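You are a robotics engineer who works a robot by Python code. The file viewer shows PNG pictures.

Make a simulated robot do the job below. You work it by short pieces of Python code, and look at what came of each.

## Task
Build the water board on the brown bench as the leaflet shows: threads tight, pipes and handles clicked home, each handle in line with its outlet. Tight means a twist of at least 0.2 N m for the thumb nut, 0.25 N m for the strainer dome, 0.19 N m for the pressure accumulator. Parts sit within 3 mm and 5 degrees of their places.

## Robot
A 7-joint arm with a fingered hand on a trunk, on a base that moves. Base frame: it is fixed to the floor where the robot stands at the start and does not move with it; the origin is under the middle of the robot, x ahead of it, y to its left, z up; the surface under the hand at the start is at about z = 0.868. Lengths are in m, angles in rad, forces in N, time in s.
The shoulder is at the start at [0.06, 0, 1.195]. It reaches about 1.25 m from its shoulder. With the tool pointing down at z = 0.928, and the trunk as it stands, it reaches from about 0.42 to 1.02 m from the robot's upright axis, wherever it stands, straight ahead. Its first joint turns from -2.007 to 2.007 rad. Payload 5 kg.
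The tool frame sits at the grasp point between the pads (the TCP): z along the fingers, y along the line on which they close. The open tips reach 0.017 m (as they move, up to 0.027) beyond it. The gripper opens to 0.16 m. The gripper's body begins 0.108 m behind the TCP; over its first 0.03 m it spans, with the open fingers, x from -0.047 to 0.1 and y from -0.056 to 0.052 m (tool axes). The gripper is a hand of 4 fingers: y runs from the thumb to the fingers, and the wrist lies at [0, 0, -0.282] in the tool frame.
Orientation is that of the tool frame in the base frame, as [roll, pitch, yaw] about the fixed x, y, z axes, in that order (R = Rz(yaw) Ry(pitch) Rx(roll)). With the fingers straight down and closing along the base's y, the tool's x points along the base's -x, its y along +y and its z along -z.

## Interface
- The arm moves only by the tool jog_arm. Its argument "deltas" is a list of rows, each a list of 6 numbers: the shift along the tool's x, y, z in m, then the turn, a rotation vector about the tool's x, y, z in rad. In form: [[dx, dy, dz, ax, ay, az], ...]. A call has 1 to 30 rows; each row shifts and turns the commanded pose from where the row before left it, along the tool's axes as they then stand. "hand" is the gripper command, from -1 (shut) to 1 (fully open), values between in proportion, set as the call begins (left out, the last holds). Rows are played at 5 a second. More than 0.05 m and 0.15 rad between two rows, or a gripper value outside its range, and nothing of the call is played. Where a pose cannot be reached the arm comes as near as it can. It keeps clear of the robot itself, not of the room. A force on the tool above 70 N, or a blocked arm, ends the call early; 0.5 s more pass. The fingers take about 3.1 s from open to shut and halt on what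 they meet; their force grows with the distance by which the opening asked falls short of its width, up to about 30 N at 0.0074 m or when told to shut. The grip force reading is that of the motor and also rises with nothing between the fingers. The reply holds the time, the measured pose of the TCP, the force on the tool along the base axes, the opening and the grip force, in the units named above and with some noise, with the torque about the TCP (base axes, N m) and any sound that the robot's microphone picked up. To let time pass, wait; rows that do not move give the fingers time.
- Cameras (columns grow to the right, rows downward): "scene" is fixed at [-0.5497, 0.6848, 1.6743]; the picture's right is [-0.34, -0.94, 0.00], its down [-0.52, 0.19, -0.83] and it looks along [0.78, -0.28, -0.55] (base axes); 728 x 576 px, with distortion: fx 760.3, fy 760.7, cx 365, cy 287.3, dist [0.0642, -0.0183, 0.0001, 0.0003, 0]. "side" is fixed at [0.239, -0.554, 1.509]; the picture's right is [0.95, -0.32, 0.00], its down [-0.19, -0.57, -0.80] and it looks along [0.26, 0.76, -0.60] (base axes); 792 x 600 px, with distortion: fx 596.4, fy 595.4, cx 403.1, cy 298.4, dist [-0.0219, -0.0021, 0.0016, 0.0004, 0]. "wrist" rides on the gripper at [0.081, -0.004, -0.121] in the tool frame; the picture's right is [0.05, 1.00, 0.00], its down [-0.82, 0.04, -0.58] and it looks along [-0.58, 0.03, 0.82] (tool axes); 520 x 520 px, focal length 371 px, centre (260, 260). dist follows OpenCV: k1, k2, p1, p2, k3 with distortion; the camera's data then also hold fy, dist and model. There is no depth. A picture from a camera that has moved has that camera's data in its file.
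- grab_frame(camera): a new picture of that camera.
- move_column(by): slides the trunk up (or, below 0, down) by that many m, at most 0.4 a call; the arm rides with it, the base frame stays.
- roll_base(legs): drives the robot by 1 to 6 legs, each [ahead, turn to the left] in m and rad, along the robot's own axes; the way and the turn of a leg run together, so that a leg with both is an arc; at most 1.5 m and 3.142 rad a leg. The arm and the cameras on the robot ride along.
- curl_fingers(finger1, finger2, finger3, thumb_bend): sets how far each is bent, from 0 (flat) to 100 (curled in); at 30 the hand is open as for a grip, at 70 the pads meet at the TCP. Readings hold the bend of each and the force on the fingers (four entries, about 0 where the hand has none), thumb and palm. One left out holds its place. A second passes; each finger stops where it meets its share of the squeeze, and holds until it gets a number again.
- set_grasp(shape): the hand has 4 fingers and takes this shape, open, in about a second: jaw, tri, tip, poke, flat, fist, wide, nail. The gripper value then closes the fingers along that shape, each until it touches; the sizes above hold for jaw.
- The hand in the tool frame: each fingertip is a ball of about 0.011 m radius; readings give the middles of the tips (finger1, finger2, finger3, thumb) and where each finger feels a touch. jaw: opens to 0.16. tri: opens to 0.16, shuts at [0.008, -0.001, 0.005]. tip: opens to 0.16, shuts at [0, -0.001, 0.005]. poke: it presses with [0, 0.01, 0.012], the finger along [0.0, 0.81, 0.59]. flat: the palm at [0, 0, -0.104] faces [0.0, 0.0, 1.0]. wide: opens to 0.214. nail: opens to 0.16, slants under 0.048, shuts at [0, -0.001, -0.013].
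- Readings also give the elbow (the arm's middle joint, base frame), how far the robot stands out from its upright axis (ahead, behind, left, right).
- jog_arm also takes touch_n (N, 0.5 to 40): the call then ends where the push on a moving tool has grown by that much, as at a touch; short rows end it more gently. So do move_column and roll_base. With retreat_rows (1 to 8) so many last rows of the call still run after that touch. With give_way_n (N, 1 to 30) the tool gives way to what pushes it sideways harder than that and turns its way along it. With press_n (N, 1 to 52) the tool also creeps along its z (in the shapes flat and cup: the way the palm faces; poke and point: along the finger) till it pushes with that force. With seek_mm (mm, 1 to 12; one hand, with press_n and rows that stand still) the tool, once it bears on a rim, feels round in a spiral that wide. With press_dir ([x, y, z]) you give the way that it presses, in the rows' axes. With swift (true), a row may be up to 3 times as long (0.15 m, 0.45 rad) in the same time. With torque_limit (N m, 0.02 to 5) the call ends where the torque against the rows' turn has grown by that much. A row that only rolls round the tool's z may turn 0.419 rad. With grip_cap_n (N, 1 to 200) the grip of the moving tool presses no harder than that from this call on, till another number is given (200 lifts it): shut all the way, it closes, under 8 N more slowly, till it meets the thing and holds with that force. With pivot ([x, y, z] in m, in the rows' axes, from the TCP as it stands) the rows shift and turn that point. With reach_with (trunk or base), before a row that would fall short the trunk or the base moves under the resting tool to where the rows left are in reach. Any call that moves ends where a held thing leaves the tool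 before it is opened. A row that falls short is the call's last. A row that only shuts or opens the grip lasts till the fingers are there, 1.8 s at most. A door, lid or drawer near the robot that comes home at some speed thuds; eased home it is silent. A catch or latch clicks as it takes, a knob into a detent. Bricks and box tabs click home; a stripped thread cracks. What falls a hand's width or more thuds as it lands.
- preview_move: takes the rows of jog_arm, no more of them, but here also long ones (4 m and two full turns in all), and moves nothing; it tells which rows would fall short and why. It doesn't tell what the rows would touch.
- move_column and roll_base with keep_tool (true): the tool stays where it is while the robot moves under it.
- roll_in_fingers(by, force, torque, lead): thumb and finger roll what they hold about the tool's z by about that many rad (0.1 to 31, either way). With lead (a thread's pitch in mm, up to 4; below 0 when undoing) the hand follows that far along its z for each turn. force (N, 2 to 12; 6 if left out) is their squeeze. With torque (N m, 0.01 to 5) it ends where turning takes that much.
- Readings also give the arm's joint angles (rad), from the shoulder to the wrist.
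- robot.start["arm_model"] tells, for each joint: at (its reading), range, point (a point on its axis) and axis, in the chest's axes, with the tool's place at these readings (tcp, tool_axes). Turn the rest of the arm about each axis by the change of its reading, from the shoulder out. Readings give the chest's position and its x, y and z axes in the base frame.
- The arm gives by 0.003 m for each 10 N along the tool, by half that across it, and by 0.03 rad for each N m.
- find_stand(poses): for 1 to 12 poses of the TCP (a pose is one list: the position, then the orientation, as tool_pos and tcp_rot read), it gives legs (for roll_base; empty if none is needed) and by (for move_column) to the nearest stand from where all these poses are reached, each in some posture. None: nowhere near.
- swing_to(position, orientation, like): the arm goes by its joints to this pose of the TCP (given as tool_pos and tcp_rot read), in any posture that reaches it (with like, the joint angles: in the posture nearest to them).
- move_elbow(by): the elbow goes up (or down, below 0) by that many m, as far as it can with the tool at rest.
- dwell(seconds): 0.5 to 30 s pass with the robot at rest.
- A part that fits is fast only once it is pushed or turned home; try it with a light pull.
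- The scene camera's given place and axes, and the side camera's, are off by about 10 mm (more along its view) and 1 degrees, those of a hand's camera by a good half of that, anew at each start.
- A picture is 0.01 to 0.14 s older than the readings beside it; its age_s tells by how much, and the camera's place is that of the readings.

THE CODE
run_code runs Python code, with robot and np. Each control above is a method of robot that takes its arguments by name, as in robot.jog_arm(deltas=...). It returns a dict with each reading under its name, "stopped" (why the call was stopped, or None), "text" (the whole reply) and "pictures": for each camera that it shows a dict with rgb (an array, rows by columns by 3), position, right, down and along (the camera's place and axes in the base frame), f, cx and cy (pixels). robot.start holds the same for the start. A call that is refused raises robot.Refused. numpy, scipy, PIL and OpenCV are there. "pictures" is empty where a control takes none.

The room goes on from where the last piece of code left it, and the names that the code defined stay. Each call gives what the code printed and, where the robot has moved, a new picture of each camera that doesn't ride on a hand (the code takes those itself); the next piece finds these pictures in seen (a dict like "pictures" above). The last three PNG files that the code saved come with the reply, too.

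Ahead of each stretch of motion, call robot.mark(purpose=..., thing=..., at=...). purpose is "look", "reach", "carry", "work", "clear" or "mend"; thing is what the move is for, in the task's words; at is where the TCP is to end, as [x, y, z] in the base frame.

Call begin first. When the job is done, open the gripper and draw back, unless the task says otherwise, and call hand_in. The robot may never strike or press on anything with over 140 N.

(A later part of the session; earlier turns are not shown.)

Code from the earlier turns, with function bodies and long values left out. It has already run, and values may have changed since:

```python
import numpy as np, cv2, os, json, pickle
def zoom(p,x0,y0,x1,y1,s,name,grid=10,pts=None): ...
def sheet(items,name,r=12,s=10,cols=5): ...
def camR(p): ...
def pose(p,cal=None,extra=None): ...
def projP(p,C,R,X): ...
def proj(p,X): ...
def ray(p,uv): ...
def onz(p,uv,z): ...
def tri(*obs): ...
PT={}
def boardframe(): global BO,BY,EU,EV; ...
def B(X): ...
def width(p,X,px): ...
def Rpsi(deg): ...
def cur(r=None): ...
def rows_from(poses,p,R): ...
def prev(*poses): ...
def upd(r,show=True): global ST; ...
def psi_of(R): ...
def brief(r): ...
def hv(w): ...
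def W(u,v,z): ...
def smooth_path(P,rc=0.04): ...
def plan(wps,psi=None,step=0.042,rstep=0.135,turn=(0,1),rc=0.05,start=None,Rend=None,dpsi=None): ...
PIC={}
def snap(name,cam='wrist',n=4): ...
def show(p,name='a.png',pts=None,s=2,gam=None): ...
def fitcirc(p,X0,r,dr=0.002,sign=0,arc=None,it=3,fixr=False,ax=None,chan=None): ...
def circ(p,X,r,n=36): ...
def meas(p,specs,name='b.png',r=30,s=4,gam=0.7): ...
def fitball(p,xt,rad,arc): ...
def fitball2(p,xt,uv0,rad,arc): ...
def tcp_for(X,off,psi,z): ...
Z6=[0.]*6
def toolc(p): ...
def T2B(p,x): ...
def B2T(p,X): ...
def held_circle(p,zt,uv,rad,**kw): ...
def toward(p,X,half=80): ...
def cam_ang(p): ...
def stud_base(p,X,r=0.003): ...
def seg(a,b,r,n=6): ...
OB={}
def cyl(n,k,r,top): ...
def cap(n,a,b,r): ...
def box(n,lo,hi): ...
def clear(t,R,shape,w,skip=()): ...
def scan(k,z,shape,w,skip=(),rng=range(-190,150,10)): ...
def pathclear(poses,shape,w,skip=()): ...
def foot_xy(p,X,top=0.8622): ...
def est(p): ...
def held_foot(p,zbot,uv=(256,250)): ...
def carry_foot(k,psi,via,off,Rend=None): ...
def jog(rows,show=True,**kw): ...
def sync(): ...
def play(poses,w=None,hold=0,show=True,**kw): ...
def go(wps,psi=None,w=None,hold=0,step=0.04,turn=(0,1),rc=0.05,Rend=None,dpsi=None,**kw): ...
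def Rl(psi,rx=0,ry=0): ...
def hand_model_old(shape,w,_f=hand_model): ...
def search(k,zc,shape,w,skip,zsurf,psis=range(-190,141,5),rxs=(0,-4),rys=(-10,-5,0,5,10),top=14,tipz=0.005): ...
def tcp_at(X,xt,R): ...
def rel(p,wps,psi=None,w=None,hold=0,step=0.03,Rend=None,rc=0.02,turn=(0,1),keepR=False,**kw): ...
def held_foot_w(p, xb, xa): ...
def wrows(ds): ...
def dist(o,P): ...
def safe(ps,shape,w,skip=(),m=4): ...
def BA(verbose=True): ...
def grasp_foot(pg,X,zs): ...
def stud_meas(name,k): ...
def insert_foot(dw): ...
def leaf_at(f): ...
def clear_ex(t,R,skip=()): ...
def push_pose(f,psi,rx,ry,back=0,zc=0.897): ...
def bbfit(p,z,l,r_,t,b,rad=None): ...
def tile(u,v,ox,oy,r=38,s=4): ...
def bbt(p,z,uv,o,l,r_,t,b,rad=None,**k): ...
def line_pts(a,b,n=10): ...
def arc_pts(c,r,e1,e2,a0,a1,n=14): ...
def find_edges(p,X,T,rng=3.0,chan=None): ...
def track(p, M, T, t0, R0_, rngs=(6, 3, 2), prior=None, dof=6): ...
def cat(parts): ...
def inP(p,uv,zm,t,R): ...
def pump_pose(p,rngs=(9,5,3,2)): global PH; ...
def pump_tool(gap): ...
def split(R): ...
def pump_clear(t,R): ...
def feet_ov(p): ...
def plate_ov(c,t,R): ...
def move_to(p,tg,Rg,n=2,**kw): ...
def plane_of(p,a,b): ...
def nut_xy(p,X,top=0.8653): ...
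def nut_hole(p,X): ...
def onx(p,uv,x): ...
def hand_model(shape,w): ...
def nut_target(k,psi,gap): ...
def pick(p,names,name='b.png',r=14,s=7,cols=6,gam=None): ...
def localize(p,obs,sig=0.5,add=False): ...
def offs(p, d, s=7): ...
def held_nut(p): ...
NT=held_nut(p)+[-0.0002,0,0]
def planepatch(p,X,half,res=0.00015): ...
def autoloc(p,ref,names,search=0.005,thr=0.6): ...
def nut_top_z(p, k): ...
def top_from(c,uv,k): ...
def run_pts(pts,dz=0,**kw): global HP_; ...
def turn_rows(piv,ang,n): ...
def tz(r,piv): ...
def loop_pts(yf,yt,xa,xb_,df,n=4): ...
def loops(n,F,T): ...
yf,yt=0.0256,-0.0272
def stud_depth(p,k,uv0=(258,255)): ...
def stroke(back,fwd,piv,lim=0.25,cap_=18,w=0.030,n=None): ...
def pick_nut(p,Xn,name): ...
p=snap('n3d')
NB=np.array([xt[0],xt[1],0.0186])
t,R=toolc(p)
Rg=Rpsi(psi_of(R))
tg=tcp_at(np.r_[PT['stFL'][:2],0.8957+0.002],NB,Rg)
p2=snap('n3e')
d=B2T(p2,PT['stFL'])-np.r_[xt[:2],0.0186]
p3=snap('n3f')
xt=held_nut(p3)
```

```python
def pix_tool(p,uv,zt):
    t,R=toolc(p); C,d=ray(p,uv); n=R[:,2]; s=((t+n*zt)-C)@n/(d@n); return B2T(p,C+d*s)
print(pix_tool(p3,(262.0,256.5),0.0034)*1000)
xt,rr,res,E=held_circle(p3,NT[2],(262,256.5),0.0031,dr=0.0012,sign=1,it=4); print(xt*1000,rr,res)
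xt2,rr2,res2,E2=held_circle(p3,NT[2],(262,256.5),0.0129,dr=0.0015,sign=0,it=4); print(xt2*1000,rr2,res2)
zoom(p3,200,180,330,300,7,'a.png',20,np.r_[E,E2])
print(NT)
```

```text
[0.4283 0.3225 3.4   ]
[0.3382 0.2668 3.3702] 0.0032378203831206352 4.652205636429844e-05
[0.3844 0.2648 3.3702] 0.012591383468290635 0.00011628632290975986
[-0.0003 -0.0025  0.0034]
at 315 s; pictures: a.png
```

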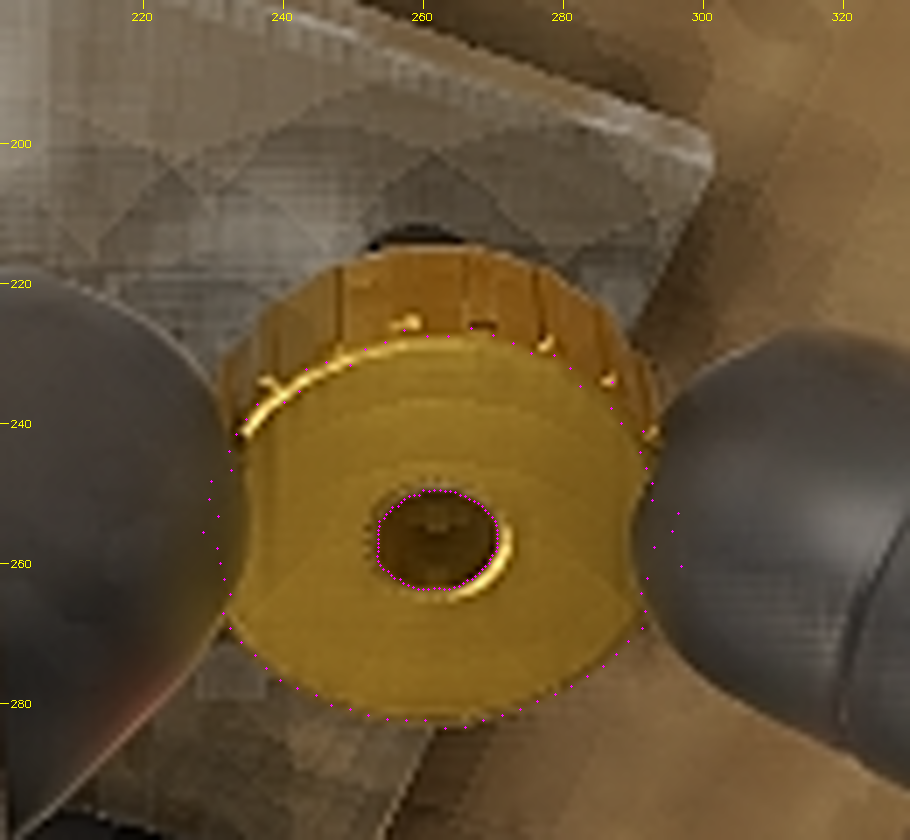

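```python
def dark_seed(p,c=(260,256),r=12):
    g=cv2.GaussianBlur(p['rgb'].astype(np.float32).mean(-1),(0,0),4)
    sub=g[c[1]-r:c[1]+r+1,c[0]-r:c[0]+r+1]; j=np.unravel_index(sub.argmin(),sub.shape); return (c[0]-r+j[1],c[1]-r+j[0])
def held_nut(p,uv=None):
    uv=uv or dark_seed(p)
    xt,rr,res,E=held_circle(p,0.0034,uv,0.0032,dr=0.0015,sign=1,it=4)
    x2,r2,res2,E2=held_circle(p,0.0034,proj(p,T2B(p,xt)),0.0127,dr=0.0015,sign=0,it=4)
    print('  hole',np.round(xt*1000,2),round(rr*1000,2),'rim',np.round(x2*1000,2),round(r2*1000,2))
    return (xt+x2)/2
xt=held_nut(p3)
d=B2T(p3,PT['stFL'])-xt
r=jog([[d[0]*0.8,d[1]*0.8,0.0005,0,0,0]]+[[0,0,0.002,0,0,0]]*5,touch_n=2.5)
p4=snap('n3g'); ob=autoloc(p4,p,['stNL','bFR'])
xt=held_nut(p4); print('stud',np.round(B2T(p4,PT['stFL'])*1000,1),'top z',T2B(p4,xt)[2])
zoom(p4,200,180,330,300,7,'a.png',20,[proj(p4,PT['stFL'])])
```

```text
hole [0.31 0.27 3.4 ] 3.24 rim [0.35 0.25 3.4 ] 12.59
t 316.4 p [0.5295 0.2967 0.9085] psi -48.3 z [ 0.0068 -0.0007 -1.    ] F [-0.6, -1.7, 0.5] T [0.03, -0.01, -0.03] w 0.0205 g 7.2 stop: stopped in row 6: the force on the tool changed by as much as was asked; the commanded pose now lies on the row's line, as far along as the tool got
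   extra {'touch': [None, [0.0014, 0.0135, 0.0052], None, [-0.0012, -0.0119, 0.0044]], "joints allow a turn about the tool's z of": [4.189, -3.84], 'stopped in row 6': "the force on the tool changed by as much as was asked; the commanded pose now lies on the row's line, as far along as the tool got"}
   meas-cmd [0.1 0.4 3.5] [-0.0058 -0.004   0.0033]
stNL 0.84 [0.3 0.2]; bFR 0.82 [ 0.4 -0.6]; extra [-0.3 -0.  -0.1  0.6  0.2 -0.5] res [-0.1  0.   0.1 -0.1]
  hole [ 1.28 -0.44  3.4 ] 3.22 rim [ 1.3  -0.28  3.4 ] 12.62
stud [ 0.3 -0.3 11.8] top z 0.9041368360027698
at 316 s; pictures: scene, side, a.png
```

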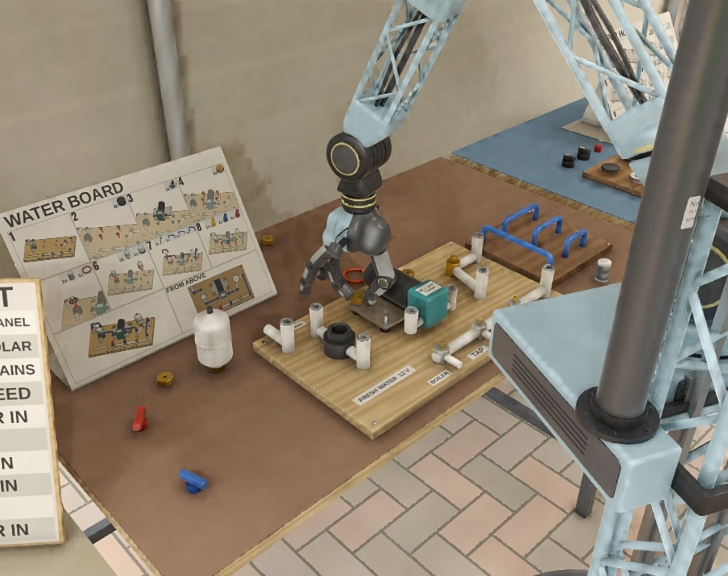

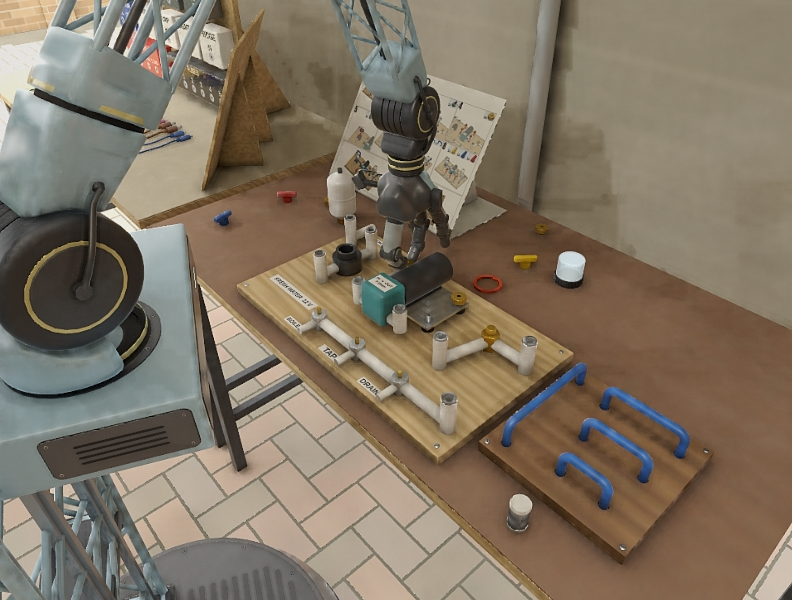

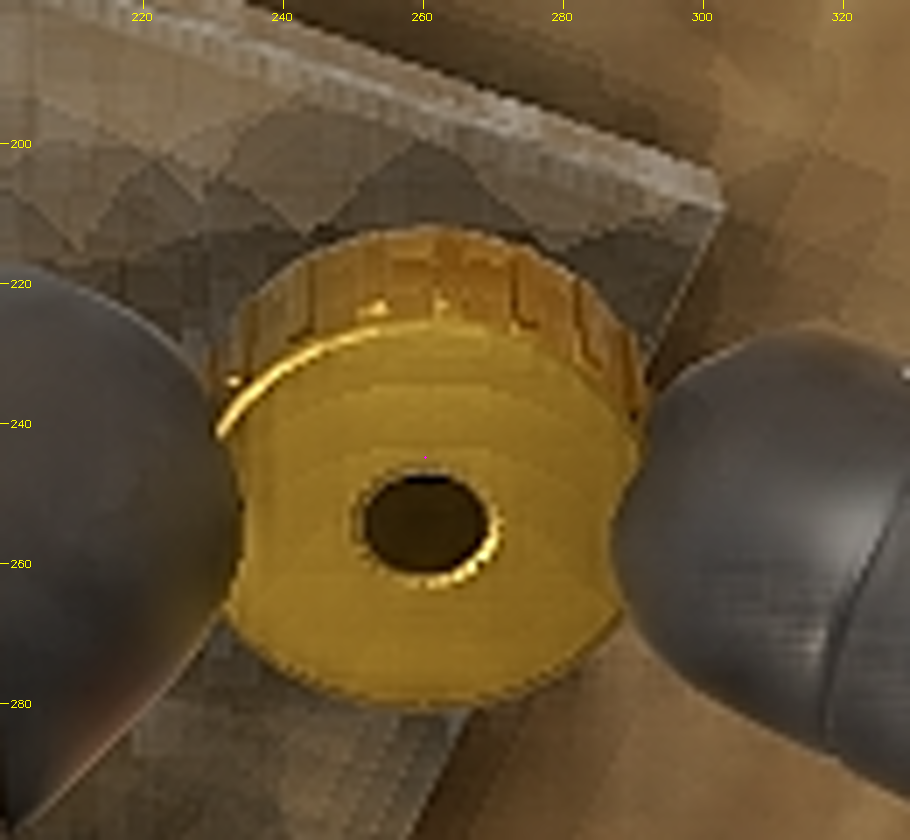

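```python
robot.mark(purpose='work',thing='thumb nut',at=[*map(float,PT['stFL'][:2]),0.904])
piv=B2T(p4,PT['stFL'])[:2]
rows=turn_rows(piv,0.84,7); rows=[np.r_[x[:2],0.001/7,x[3:]] for x in rows]
r=jog(rows,torque_limit=0.25); print('tz',tz(r,piv))
rows=turn_rows(piv,-0.42,4); rows=[np.r_[x[:2],0.002/4,x[3:]] for x in rows]
r=jog([Z6]*2+rows,hand=hv(0.030))
p5=snap('n3h'); show(p5,'a.png'); pick(p5,['stNL','bFR','rFL','tee','stNLb'],'b.png',r=16,s=10,cols=3)
print(nut_top_z(p5,'stFL')[:2],B2T(p5,PT['stFL']))
```

```text
t 318.2 p [0.5296 0.2968 0.9082] psi -96.6 z [ 0.0006 -0.0001 -1.    ] F [-1.9, -0.2, 1.2] T [0.0, 0.0, 0.04] w 0.0201 g 7.3 stop: None
   extra {'touch': [None, [0.0013, 0.0119, 0.0055], None, [-0.0016, -0.012, 0.0037]], "joints allow a turn about the tool's z of": [3.316, -4.712]}
   meas-cmd [0.2 0.4 0.7] [ 0.0062 -0.0001  0.003 ]
tz 0.03940670987761596
t 320.7 p [0.5294 0.2959 0.9046] psi -72.1 z [ 0.0034 -0.0021 -1.    ] F [-0.6, 0.3, -0.2] T [-0.01, 0.01, -0.02] w 0.0287 g 0.0 stop: None
   extra {"joints allow a turn about the tool's z of": [3.665, -4.189]}
   meas-cmd [-0.1 -0.7 -1.1] [ 0.0022 -0.0009 -0.0057]
(np.float64(0.9041934703483628), array([-0.2, -0.1])) [ 0.0012 -0.0007  0.0102]
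at 321 s; pictures: scene, side, a.png, b.png
```

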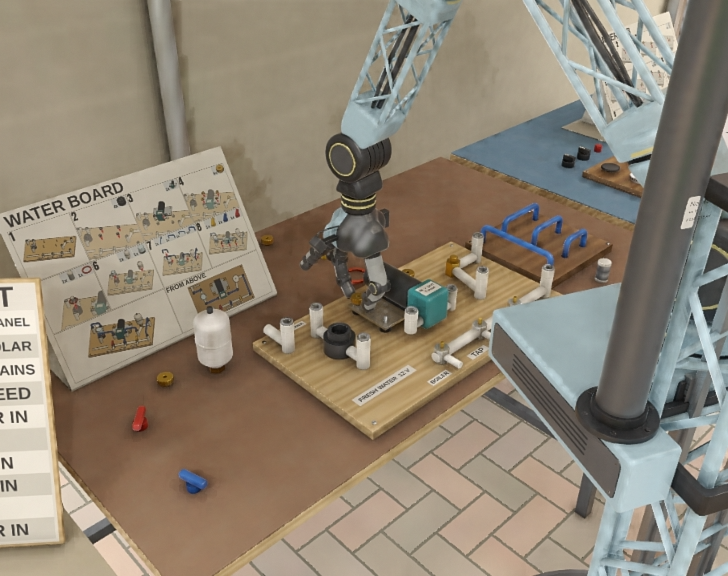

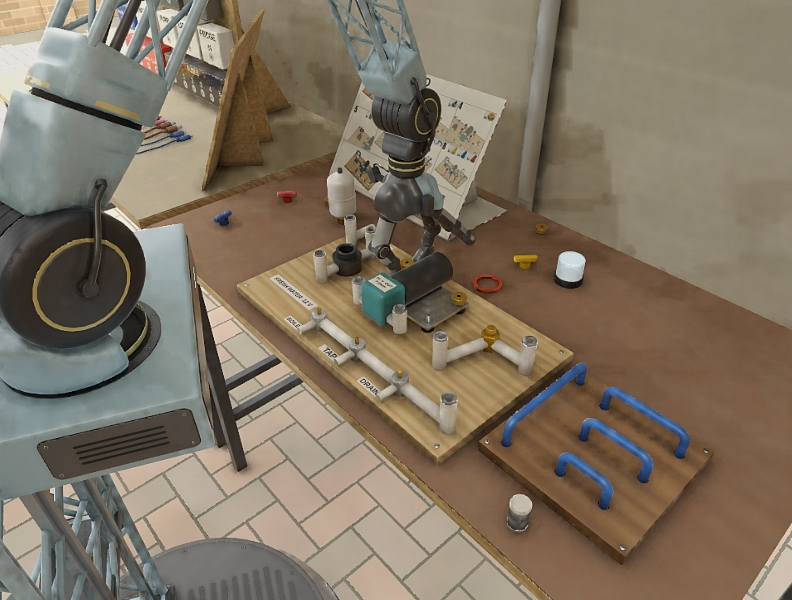

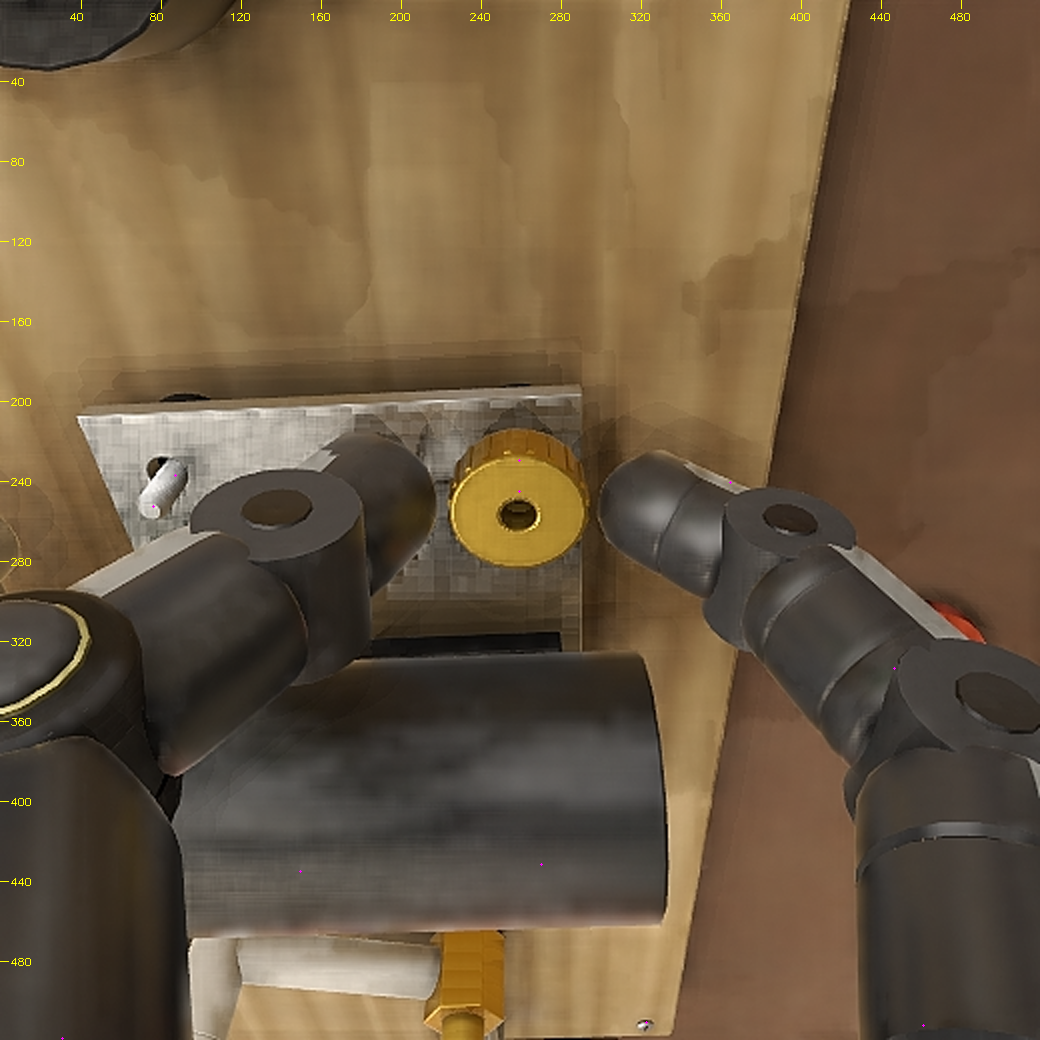

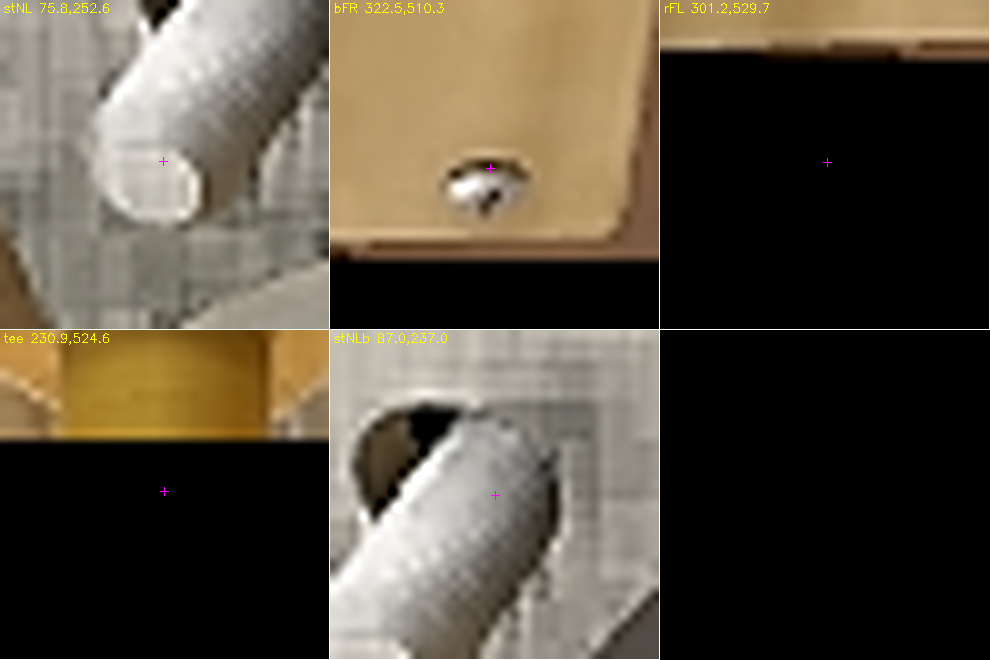

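```python
localize(p5,offs(p5,{'stNL':(-11,22),'bFR':(-4,17)},10))
print(nut_top_z(p5,'stFL')[:2],B2T(p5,PT['stFL']))
HP_=-B2T(p5,PT['stFL'])[:2]
F2,T2=loop_pts(yf,yt,-0.0145,0.0145,0.009,n=4)
print(np.round(np.array(F2+T2)*1000,1).tolist())
t,R=toolc(p5); print(min(clear(t+R@np.r_[np.array(q)-HP_,0],R,'tip',0.031,('stFL','plate','board')) for q in F2+T2))
r=run_pts(loops(4,F2,T2))
p6=snap('n3i'); autoloc(p6,p5,['stNL','bFR'])
z,dxy,E=nut_top_z(p6,'stFL'); print(z,dxy,B2T(p6,PT['stFL']))
zoom(p6,160,170,360,330,5,'a.png',20,E)
```

```text
extra [ 0.3 -0.7  0.3  1.2  0.3 -0.2] res [ 0.  -0.   0.1 -0.1]
(np.float64(0.9026713523421), array([0.1, 0. ])) [ 0.0007 -0.001   0.0095]
[[14.5, -17.3], [7.2, -13.2], [0.0, -12.0], [-7.3, -13.2], [-14.5, -17.3], [-14.5, 16.7], [-7.2, 13.0], [0.0, 11.9], [7.3, 13.0], [14.5, 16.7]]
(10.4, 'motor')
t 327.1 p [0.5189 0.2781 0.9075] psi -72.4 z [ 0.0037  0.0001 -1.    ] F [6.5, -2.7, -0.7] T [-0.03, -0.05, -0.15] w 0.0306 g 0.2 stop: None
   extra {'touch': [None, [0.0077, 0.0242, 0.0074], None, None], "joints allow a turn about the tool's z of": [3.84, -4.189]}
   meas-cmd [2.6 0.4 2.1] [0.0007 0.0013 0.0007]
t 331.8 p [0.5304 0.297  0.9051] psi -72.2 z [ 0.001  -0.0018 -1.    ] F [-2.0, -0.3, 0.4] T [0.02, 0.05, 0.0] w 0.0291 g 0.0 stop: None
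   extra {'touch': [None, None, None, [0.0004, -0.0124, 0.0033]], "joints allow a turn about the tool's z of": [3.665, -4.189]}
   meas-cmd [ 1.4  0.1 -0.8] [ 0.0037 -0.     -0.0025]
stNL 0.89 [ 0.7 -0.4]; bFR 0.93 [ 1.5 -2.4]; extra [-0.6 -0.4 -0.2  1.3 -0.2 -0.8] res [-0.1  0.   0.1 -0.2]
0.9006037731393234 [-0.2 -0.1] [ 0.0005 -0.001   0.0089]
at 332 s; pictures: scene, side, a.png
```

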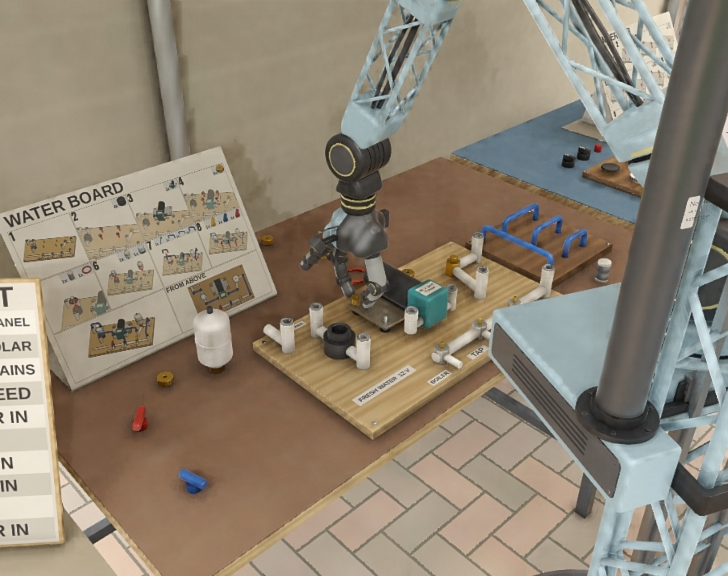

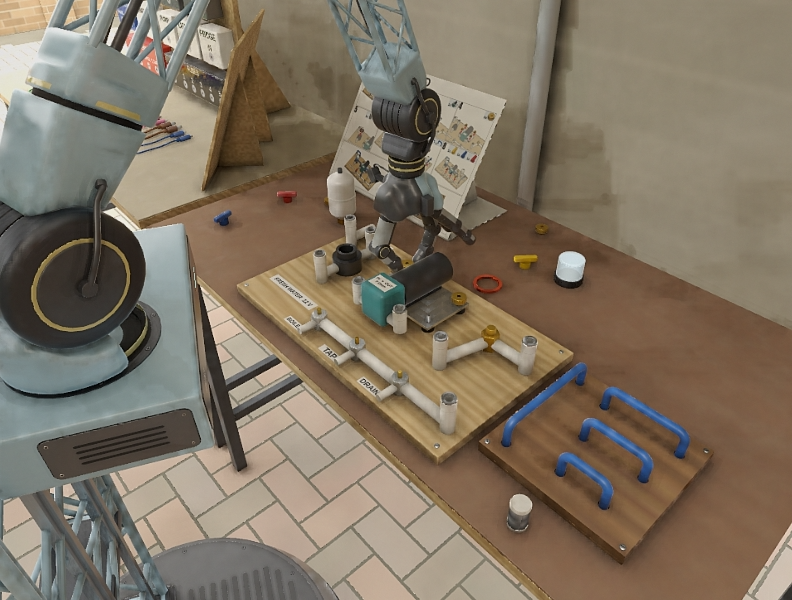

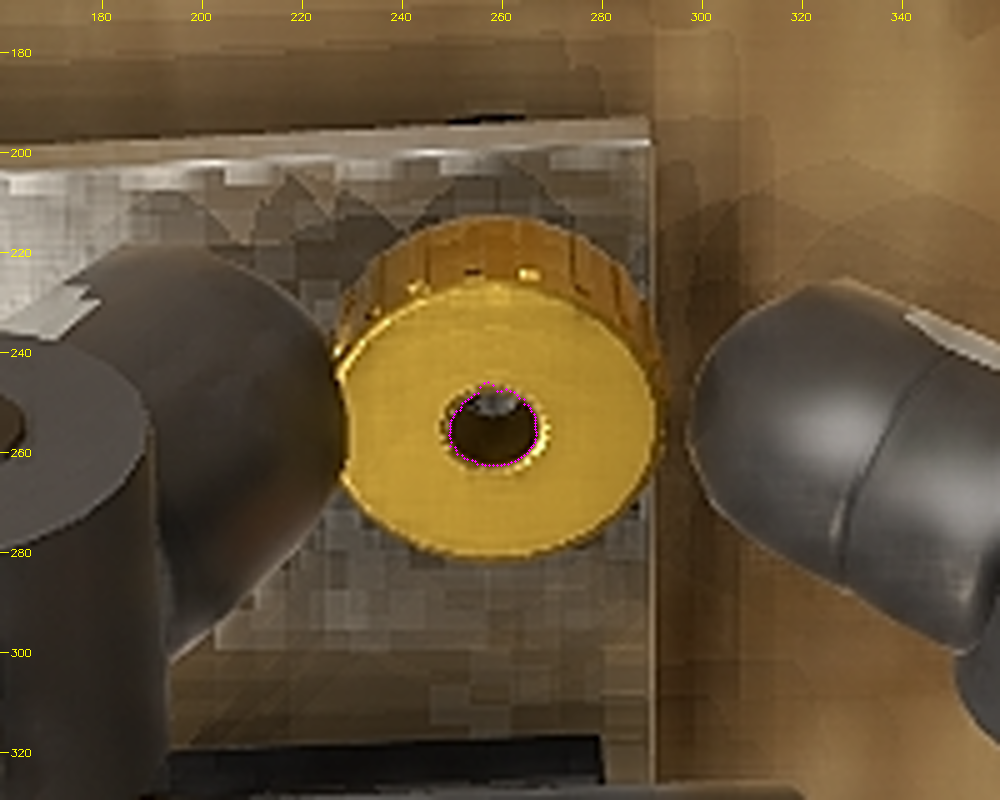

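```python
HP_=-B2T(p6,PT['stFL'])[:2]
r=run_pts(loops(5,F2,T2))
p7=snap('n3j'); autoloc(p7,p5,['stNL','bFR'])
z,dxy,E=nut_top_z(p7,'stFL'); print(z,dxy,B2T(p7,PT['stFL']))
sheet([(k,PIC[k],tuple(proj(PIC[k],np.r_[PT[s][:2],0.899]))) for k,s in [('n4x','stFR'),('n4y','stFR'),('n3j','stFL')]],'a.png',r=16,s=12,cols=3)
```

```text
t 338.3 p [0.5195 0.2779 0.9065] psi -72.6 z [ 0.0028 -0.0002 -1.    ] F [7.3, -1.7, -1.7] T [0.03, -0.03, -0.1] w 0.0306 g 0.0 stop: None
   extra {'touch': [None, [0.0062, 0.0228, 0.0072], None, None], "joints allow a turn about the tool's z of": [3.84, -4.189]}
   meas-cmd [ 3.3 -0.1  0.8] [0.0006 0.001  0.0041]
t 344.9 p [0.5366 0.316  0.9052] psi -72.2 z [-0.0012 -0.0046 -1.    ] F [-5.8, -1.3, -0.2] T [-0.03, 0.01, -0.02] w 0.0311 g 0.1 stop: None
   extra {'touch': [None, None, None, [-0.0048, -0.0214, 0.0055]], "joints allow a turn about the tool's z of": [3.665, -4.189]}
   meas-cmd [-4.1  0.1 -0.8] [ 0.0056 -0.0023 -0.0029]
t 346.0 p [0.5284 0.2984 0.9052] psi -72.3 z [ 0.0024 -0.0024 -1.    ] F [0.7, -0.1, -0.1] T [-0.03, 0.02, 0.0] w 0.0291 g 0.1 stop: None
   extra {"joints allow a turn about the tool's z of": [3.665, -4.189]}
   meas-cmd [ 0.3  1.4 -0.6] [ 0.     -0.0007 -0.0012]
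stNL 0.84 [-0.7  0.2]; bFR 0.93 [-1.   0.2]; extra [ 0.5  0.3  0.2 -0.1  0.6 -0.3] res [ 0.   0.   0.1 -0. ]
0.8977392412322771 [-0.4 -0.2] [0.0001 0.0007 0.0093]
at 346 s; pictures: scene, side, a.png
```

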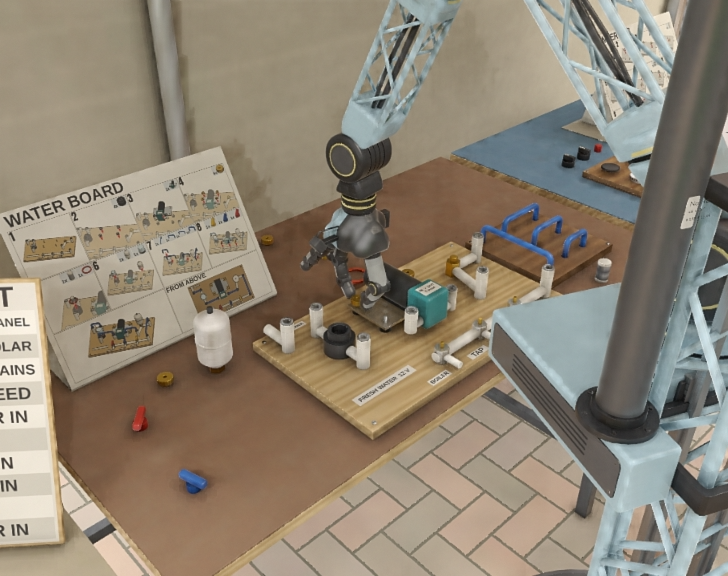

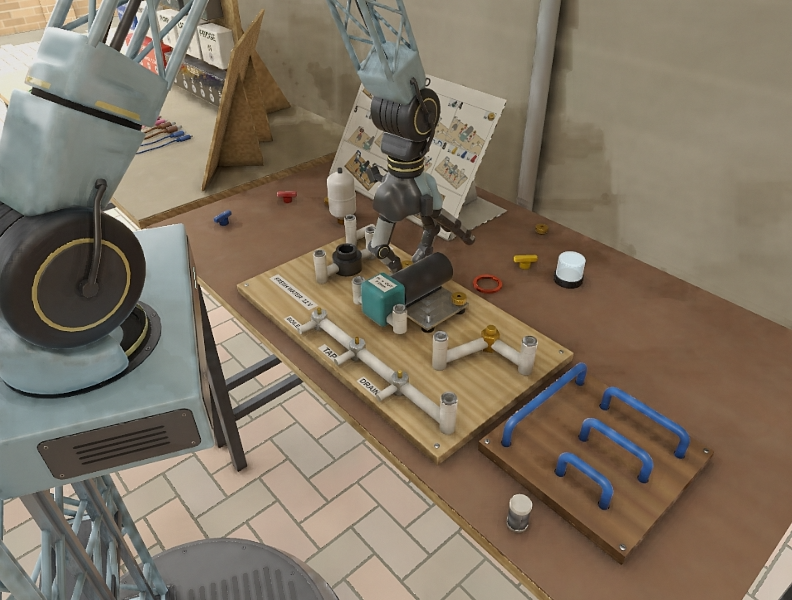

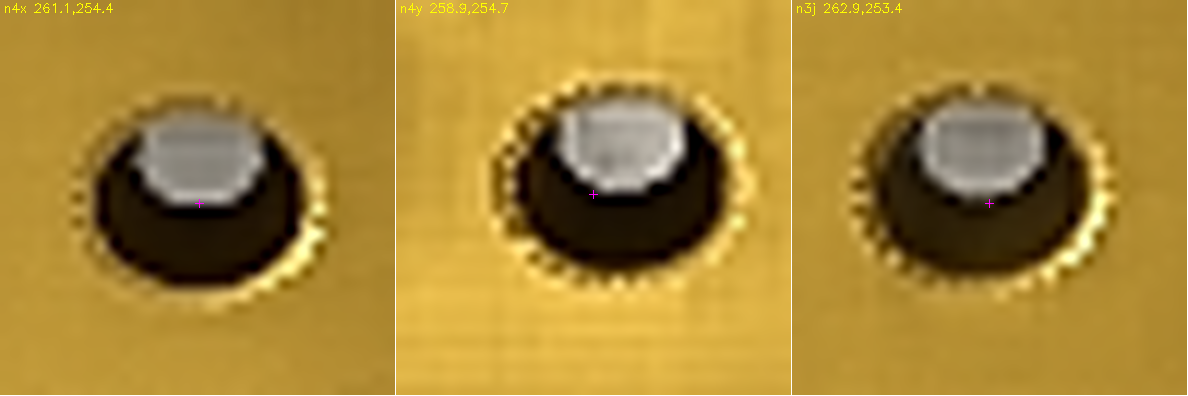

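```python
piv0=B2T(p7,PT['stFL'])[:2]; piv=np.array([0.0,-0.0008])
rows=turn_rows(piv0,-0.46,4); rows[0]=rows[0]+np.r_[piv0-piv,0,0,0,0]
jog(rows)
r=stroke(0,1.0,piv,lim=0.26,n=20)
print(r['text'][:300])
```

```text
t 347.2 p [0.5298 0.2969 0.9058] psi -45.7 z [ 0.0039 -0.0046 -1.    ] F [-0.3, 0.3, 0.3] T [-0.01, 0.01, 0.01] w 0.0303 g 0.0 stop: None
   extra {"joints allow a turn about the tool's z of": [4.189, -3.84]}
   meas-cmd [-0.  -0.8  0.2] [ 0.0007 -0.0031 -0.0049]
t 349.0 p [0.5297 0.2969 0.9056] psi -46.2 z [ 0.0016 -0.0054 -1.    ] F [-0.3, -0.2, -0.1] T [-0.07, 0.03, -0.11] w 0.0215 g 17.9 stop: None
   extra {'mean force': [0.22, -0.2, -0.1], 'touch': [None, [0.001, 0.0118, 0.0069], None, [-0.0008, -0.012, 0.0066]], "joints allow a turn about the tool's z of": [4.189, -3.84]}
   meas-cmd [-0.1 -0.6 -0.1] [ 0.0028 -0.0013  0.0043]
t 355.6 p [0.5312 0.297  0.9081] psi -102.7 z [-0.0025  0.0006 -1.    ] F [-2.4, -0.7, 6.3] T [-0.01, 0.07, 0.27] w 0.0212 g 18.3 stop: None
   extra {'touch': [None, [-0.0011, 0.0115, 0.0085], None, [0.001, -0.0134, 0.0083]], "joints allow a turn about the tool's z of": [3.142, -4.712]}
   meas-cmd [1.2 0.4 2.4] [ 0.0057  0.0026 -0.0107]
STROKE tz0 -0.110 tz 0.269 turned 56.5 None [0.0, 15.4, 0.1, 0.0, 19.1, 0.1]
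time: 355.6
tool_pos: [0.5312, 0.297, 0.9081]
tcp_rot: [-3.139, 0.0, 1.35]
wrist_force: [-2.4, -0.7, 6.3]
ft_torque: [-0.01, 0.07, 0.27]
gripper_width: 0.0212
grip_force: 18.3
shape: tip
bend: [28.0, 67.0, 28.0, 65.0]
finger forces: [0.0, 15.4, 0.1, 0.0, 19.1, 0.1]
fingertips: [[0.0295, 0.0939, 0.00
at 356 s; pictures: scene, side
```

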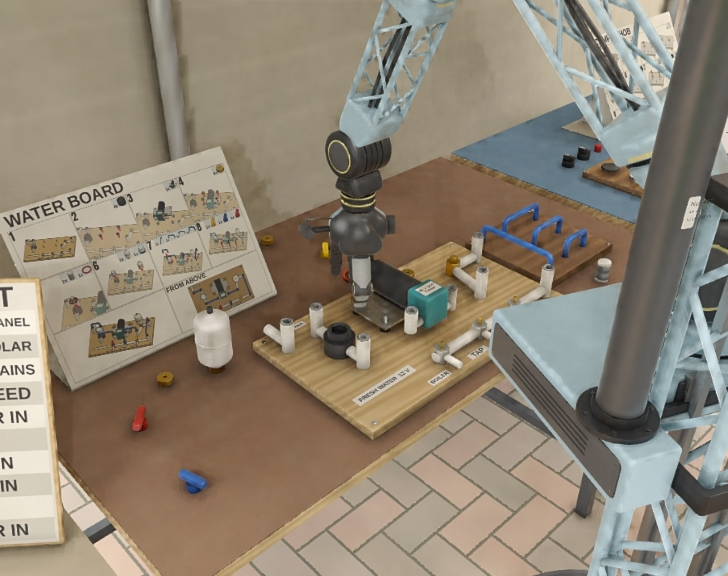

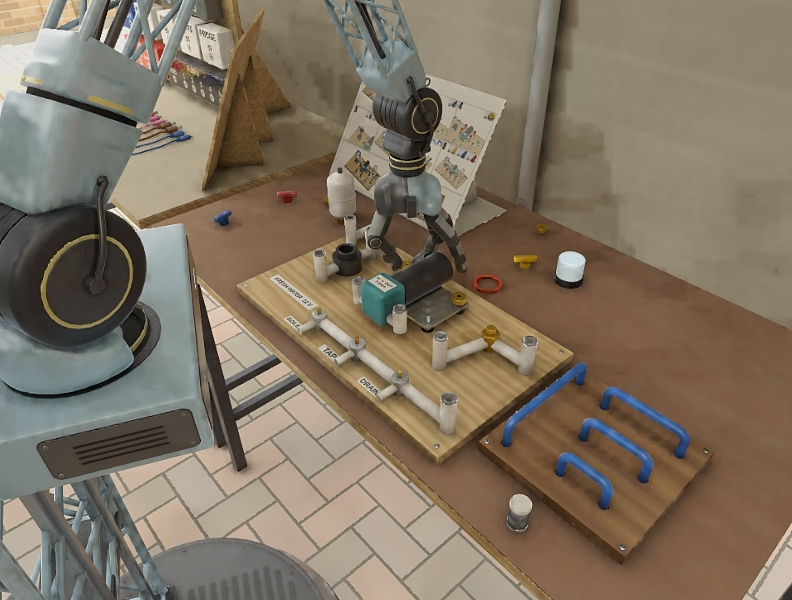

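```python
cyl('stFL','stFL',13.5,899.5); cyl('n2','n2',13.5,865)
p=snap('n3k'); show(p,'a.png')
scan('n2',0.869,'tip',0.040,('n2',),range(-190,150,10))
scan('stNL',0.905,'tip',0.030,('stNL','plate','board'),range(-190,150,5))
scan('stNR',0.905,'tip',0.030,('stNR','plate','board'),range(-190,170,5))
scan('n1',0.869,'tip',0.040,('n1',),range(-190,170,10))
```

```text
n2 az 26 -190:8(yel) -180:5(wall) -170:1(wall) -160:-0(wall) -150:1(wall) -140:5(wall) -130:12(wall) -120:1(wall) -110:-12(wall) -100:-22(wall) -90:-27(wall) -80:-29(wall) -70:-27(wall) -60:-28(wall) -50:-29(wall) -40:-26(wall) -30:-19(wall) -20:-8(wall) -10:2(wallpipe) 0:-2(wallpipe) 10:2(leafbase) 20:3(leafbase) 30:2(leafbase) 40:1(leafbase) 50:2(leafbase) 60:5(leafbase) 70:10(leafbase) 80:19(leafbase) 90:31(leafbase) 100:28(yel) 110:11(yel) 120:-0(yel) 130:-6(yel) 140:2(yel)
stNL az 34 -190:-18(head) -185:-20(head) -180:-20(head) -175:-24(head) -170:-30(head) -165:-31(head) -160:-27(head) -155:-24(head) -150:-24(motor) -145:-27(motor) -140:-30(motor) -135:-33(motor) -130:-38(motor) -125:-35(motor) -120:-27(motor) -115:-22(motor) -110:-25(motor) -105:-28(motor) -100:-32(motor) -95:-37(motor) -90:-37(motor) -85:-29(motor) -80:-21(motor) -75:-14(motor) -70:-8(pL) -65:-10(pL) -60:-13(pL) -55:-14(pL) -50:-15(pL) -45:-14(pL) -40:-12(pL) -35:-10(pL) -30:-13(sStrIn) -25:-18(sStrIn) -20:-16(head) -15:-19(head) -10:-22(head) -5:-24(neck) 0:-24(neck) 5:-23(neck) 10:-15(neck) 15:-12(motor) 20:-14(motor) 25:-16(neck) 30:-24(neck) 35:-24(neck) 40:-22(neck) 45:-14(motor) 50:-12(motor) 55:-11(motor) 60:-13(sStrOut) 65:-15(sStrOut) 70:-12(sStrOut) 75:-5(sStrOut) 80:1(motor) 85:4(motor) 90:7(v1) 95:3(v1) 100:-0(v1s) 105:-3(pL) 110:-7(pL) 115:-11(pL) 120:-12(pL) 125:-14(pL) 130:-14(pL) 135:-18(head) 140:-23(head) 145:-23(head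)
stNR az 18 -190:-10(motor) -185:-12(motor) -180:-14(motor) -175:-17(sAccIn) -170:-17(sAccIn) -165:-16(motor) -160:-16(motor) -155:-15(motor) -150:-16(teen) -145:-11(motor) -140:-13(head) -135:-18(head) -130:-21(head) -125:-22(head) -120:-20(head) -115:-18(head) -110:-15(head) -105:-13(head) -100:-10(head) -95:-11(pR) -90:-13(pR) -85:-14(pR) -80:-14(pR) -75:-13(pR) -70:-11(pR) -65:-9(pR) -60:-11(motor) -55:-18(motor) -50:-27(motor) -45:-35(motor) -40:-38(motor) -35:-33(motor) -30:-28(motor) -25:-25(motor) -20:-22(motor) -15:-24(motorend) -10:-32(motor) -5:-39(motor) 0:-35(motor) 5:-30(motor) 10:-28(motor) 15:-25(motor) 20:-22(motor) 25:-26(head) 30:-29(head) 35:-32(head) 40:-26(head) 45:-22(head) 50:-18(head) 55:-19(head) 60:-22(head) 65:-26(head) 70:-30(head) 75:-31(head) 80:-25(head) 85:-23(head) 90:-20(head) 95:-15(head) 100:-14(pR) 105:-12(pR) 110:-12(pR) 115:-8(pR) 120:-4(pR) 125:-0(pR) 130:4(pR) 135:0(sAccIn) 140:-8(sAccIn) 145:-16(sAccIn) 150:-17(sAccIn) 155:-17(sAccIn) 160:-9(sAccIn) 165:-8(motor)
n1 az 58 -190:-37(acc) -180:-22(acc) -170:-17(acc) -160:-32(acc) -150:-36(acc) -140:-23(acc) -130:-11(acc) -120:-7(leaflet) -110:-17(leaflet) -100:-14(leaflet) -90:-17(leaflet) -80:-17(leaflet) -70:-17(leaflet) -60:-17(leaflet) -50:-17(leaflet) -40:-16(leaflet) -30:-12(leaflet) -20:-13(leaflet) -10:-12(acc) 0:-18(acc) 10:-19(acc) 20:-14(acc) 30:-6(acc) 40:-11(red) 50:-9(red) 60:7(red) 70:-5(red) 80:-15(red) 90:1(red) 100:8(accv) 110:14(accv) 120:10(acc) 130:2(acc) 140:-7(acc) 150:-19(acc) 160:-32(acc)
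at 356 s; pictures: a.png
```

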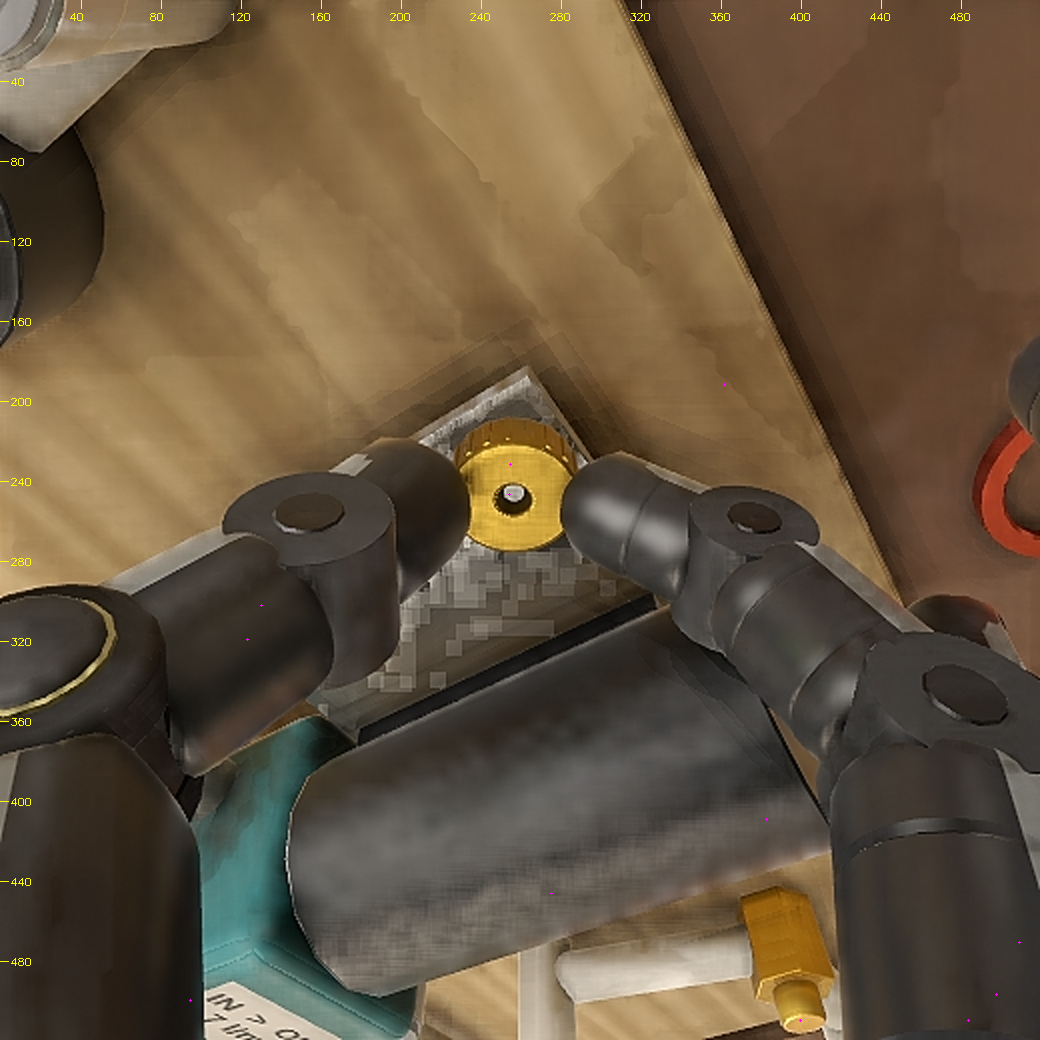

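```python
def clearP(P,rad,skip):
    Pb=np.c_[(P-BO)@EU,(P-BO)@EV,P[:,2]]*1000
    ds=sorted((float((dist(o,Pb)-rad).min()),n) for n,o in OB.items() if n not in skip and n in NEAR)
    return round(ds[0][0],1),ds[0][1]
NEAR=[n for n in OB if n not in('wall','leaflet','leafbase','wallpipe','red','blue','yel','n1','n2','dome','scr','rack','ring') and not n.startswith(('pipe','leg'))]
def lean_pose(k,psi,ry,rx=0,z=0.899,off=(0,0)):
    R=Rl(psi,rx,ry); Rh=Rpsi(psi)
    return np.r_[PT[k][:2],z]+Rh@np.r_[off,0]-R@np.array([0,-0.001,0.005]),R
def env_clear(k,psi,ry,pts,rx=0,shape='tip+',w=0.031):
    S=hand_model(shape,w); out=[]
    t,R=lean_pose(k,psi,ry,rx); Rh=Rpsi(psi); P0=t+(S[:,:3]/1000)@R.T
    # the touching finger stands 6 mm short of the commanded place
    P=np.concatenate([P0+Rh@np.r_[q,0] for q in pts]); 
    return clearP(P,np.tile(S[:,3],len(pts)),(k,'plate'))
def envpts(xa,xb):
    F,T=loop_pts(yf,yt,xa,xb,0.006,n=2); return F+T
for k,pss in (('stNL',list(range(70,125,5))+list(range(-100,-50,5))),('stNR',list(range(105,160,5))+list(range(-85,-35,5)))):
    res=[]
    for ps in pss:
        for ry in range(-40,41,10):
            for xa,xb in ((-0.012,0.012),(-0.016,0.006),(-0.006,0.016)):
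                res.append((*env_clear(k,ps,ry,envpts(xa,xb)),ps,ry,xa,xb))
    res.sort(reverse=True); print(k); [print('  ',x) for x in res[:14]]
```

```text
stNL
   (-1.5, 'stFL', 95, 0, -0.016, 0.006)
   (-1.7, 'motor', 90, 0, -0.016, 0.006)
   (-1.8, 'stFL', 95, 10, -0.016, 0.006)
   (-1.8, 'stFL', 90, 10, -0.016, 0.006)
   (-2.8, 'sStrOut', 95, 20, -0.016, 0.006)
   (-2.9, 'pL', 100, 10, -0.016, 0.006)
   (-3.0, 'pL', 100, 20, -0.016, 0.006)
   (-3.9, 'pL', 100, 0, -0.016, 0.006)
   (-4.5, 'motor', 90, 10, -0.012, 0.012)
   (-4.6, 'pL', -80, -40, -0.006, 0.016)
   (-5.2, 'motor', 85, 0, -0.016, 0.006)
   (-5.3, 'pL', 95, -10, -0.016, 0.006)
   (-5.5, 'sStrOut', 90, 20, -0.012, 0.012)
   (-5.6, 'pL', 105, 20, -0.016, 0.006)
stNR
   (-1.7, 'stFR', 130, 0, -0.006, 0.016)
   (-2.1, 'sAccIn', 135, 0, -0.006, 0.016)
   (-3.4, 'sAccIn', 155, -40, -0.006, 0.016)
   (-3.6, 'v3s', 130, -10, -0.006, 0.016)
   (-4.4, 'motor', 140, 0, -0.006, 0.016)
   (-4.5, 'v3s', 135, -10, -0.012, 0.012)
   (-5.4, 'pR', 125, 0, -0.006, 0.016)
   (-5.5, 'sAccIn', 155, -30, -0.006, 0.016)
   (-5.5, 'motor', 135, 10, -0.006, 0.016)
   (-5.7, 'pR', -55, 30, -0.016, 0.006)
   (-5.9, 'sAccIn', -55, 40, -0.016, 0.006)
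   (-6.2, 'pR', 130, 10, -0.006, 0.016)
   (-6.4, 'sAccIn', 135, -10, -0.006, 0.016)
   (-7.0, 'v3s', 125, -10, -0.006, 0.016)
at 356 s; pictures: none, as the robot has not moved
```

```python
def pinch_clear(k,psi,ry,rx=0,shape='tip',w=0.031,z=0.900):
    S=hand_model(shape,w); t,R=lean_pose(k,psi,ry,rx,z); return clearP(t+(S[:,:3]/1000)@R.T,S[:,3],(k,'plate'))
for k,pss in (('stNL',range(55,135,4)),('stNR',range(95,175,4)),('stNL',range(-110,-30,4)),('stNR',range(-105,-25,4))):
    print(k); print('      ',' '.join('%4d'%a for a in pss))
    for ry in range(-40,41,10):
        row=[pinch_clear(k,a,ry)[0] for a in pss]
        if max(row)>0: print('ry%4d'%ry,' '.join('%4.0f'%v for v in row), pinch_clear(k,list(pss)[int(np.argmax(row))],ry)[1])
```

```text
stNL
         55   59   63   67   71   75   79   83   87   91   95   99  103  107  111  115  119  123  127  131
ry -10  -13  -12  -15  -15  -11   -6   -4   -1    1    3    0   -6   -6  -10  -13  -13  -14  -16  -18  -18 motor
ry   0  -10  -12  -14  -16  -11   -5    1    3    6    6    2    0   -1   -5   -8  -11  -12  -14  -15  -16 motor
ry  10   -8   -9  -14  -16  -11   -8   -2    6   10    8    5    4    2   -1   -4   -7  -10  -13  -14  -16 motor
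ry  20  -11  -10  -15  -16  -16  -14   -7   -4    3    9    9    7    5    2   -1   -4   -7  -10  -12  -14 pL
ry  30  -16  -14  -15  -14  -20  -17  -15  -11   -6   -2    4    6    6    4    2   -1   -4   -7  -10  -13 board
ry  40  -18  -15  -14  -12  -18  -18  -22  -17  -15  -10   -8   -3   -0    2    2    0   -2   -7  -13  -13 board
stNR
         95   99  103  107  111  115  119  123  127  131  135  139  143  147  151  155  159  163  167  171
ry -20  -14  -12  -10   -7   -4   -1    2    1   -4   -7  -12  -18  -18  -21  -16  -13   -8   -4   -4   -6 pR
ry -10  -15  -14  -13  -10   -7   -4   -2    2    4   -2   -7  -11  -15  -21  -19  -14   -9   -4   -6   -8 v3s
ry   0  -15  -15  -14  -12  -12   -8   -5   -2    1    4    0   -6  -12  -17  -17  -17  -11   -7   -9  -10 pR
ry  10  -18  -18  -16  -15  -13  -13  -10   -7   -4   -0    3   -1   -8  -12  -16  -17  -13  -11  -12  -13 pR
stNL
       -110 -106 -102  -98  -94  -90  -86  -82  -78  -74  -70  -66  -62  -58  -54  -50  -46  -42  -38  -34
ry -40  -25  -27  -31  -34  -31  -26  -20  -13   -7   -0    2    0   -1   -2   -5   -7  -10  -13  -17  -19 pL
ry -30  -25  -28  -30  -34  -34  -29  -23  -17  -10   -4    2   -0   -2   -5   -7  -10  -13  -15  -16  -18 pL
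stNR
       -105 -101  -97  -93  -89  -85  -81  -77  -73  -69  -65  -61  -57  -53  -49  -45  -41  -37  -33  -29
ry  30  -15  -16  -16  -15  -14  -11   -8   -6   -3   -1    1   -1   -8  -14  -21  -26  -32  -35  -31  -28 pR
ry  40  -19  -19  -17  -14  -11   -9   -6   -3   -2    0    1    2   -5  -11  -17  -23  -29  -33  -32  -28 board
at 356 s; pictures: none, as the robot has not moved
```

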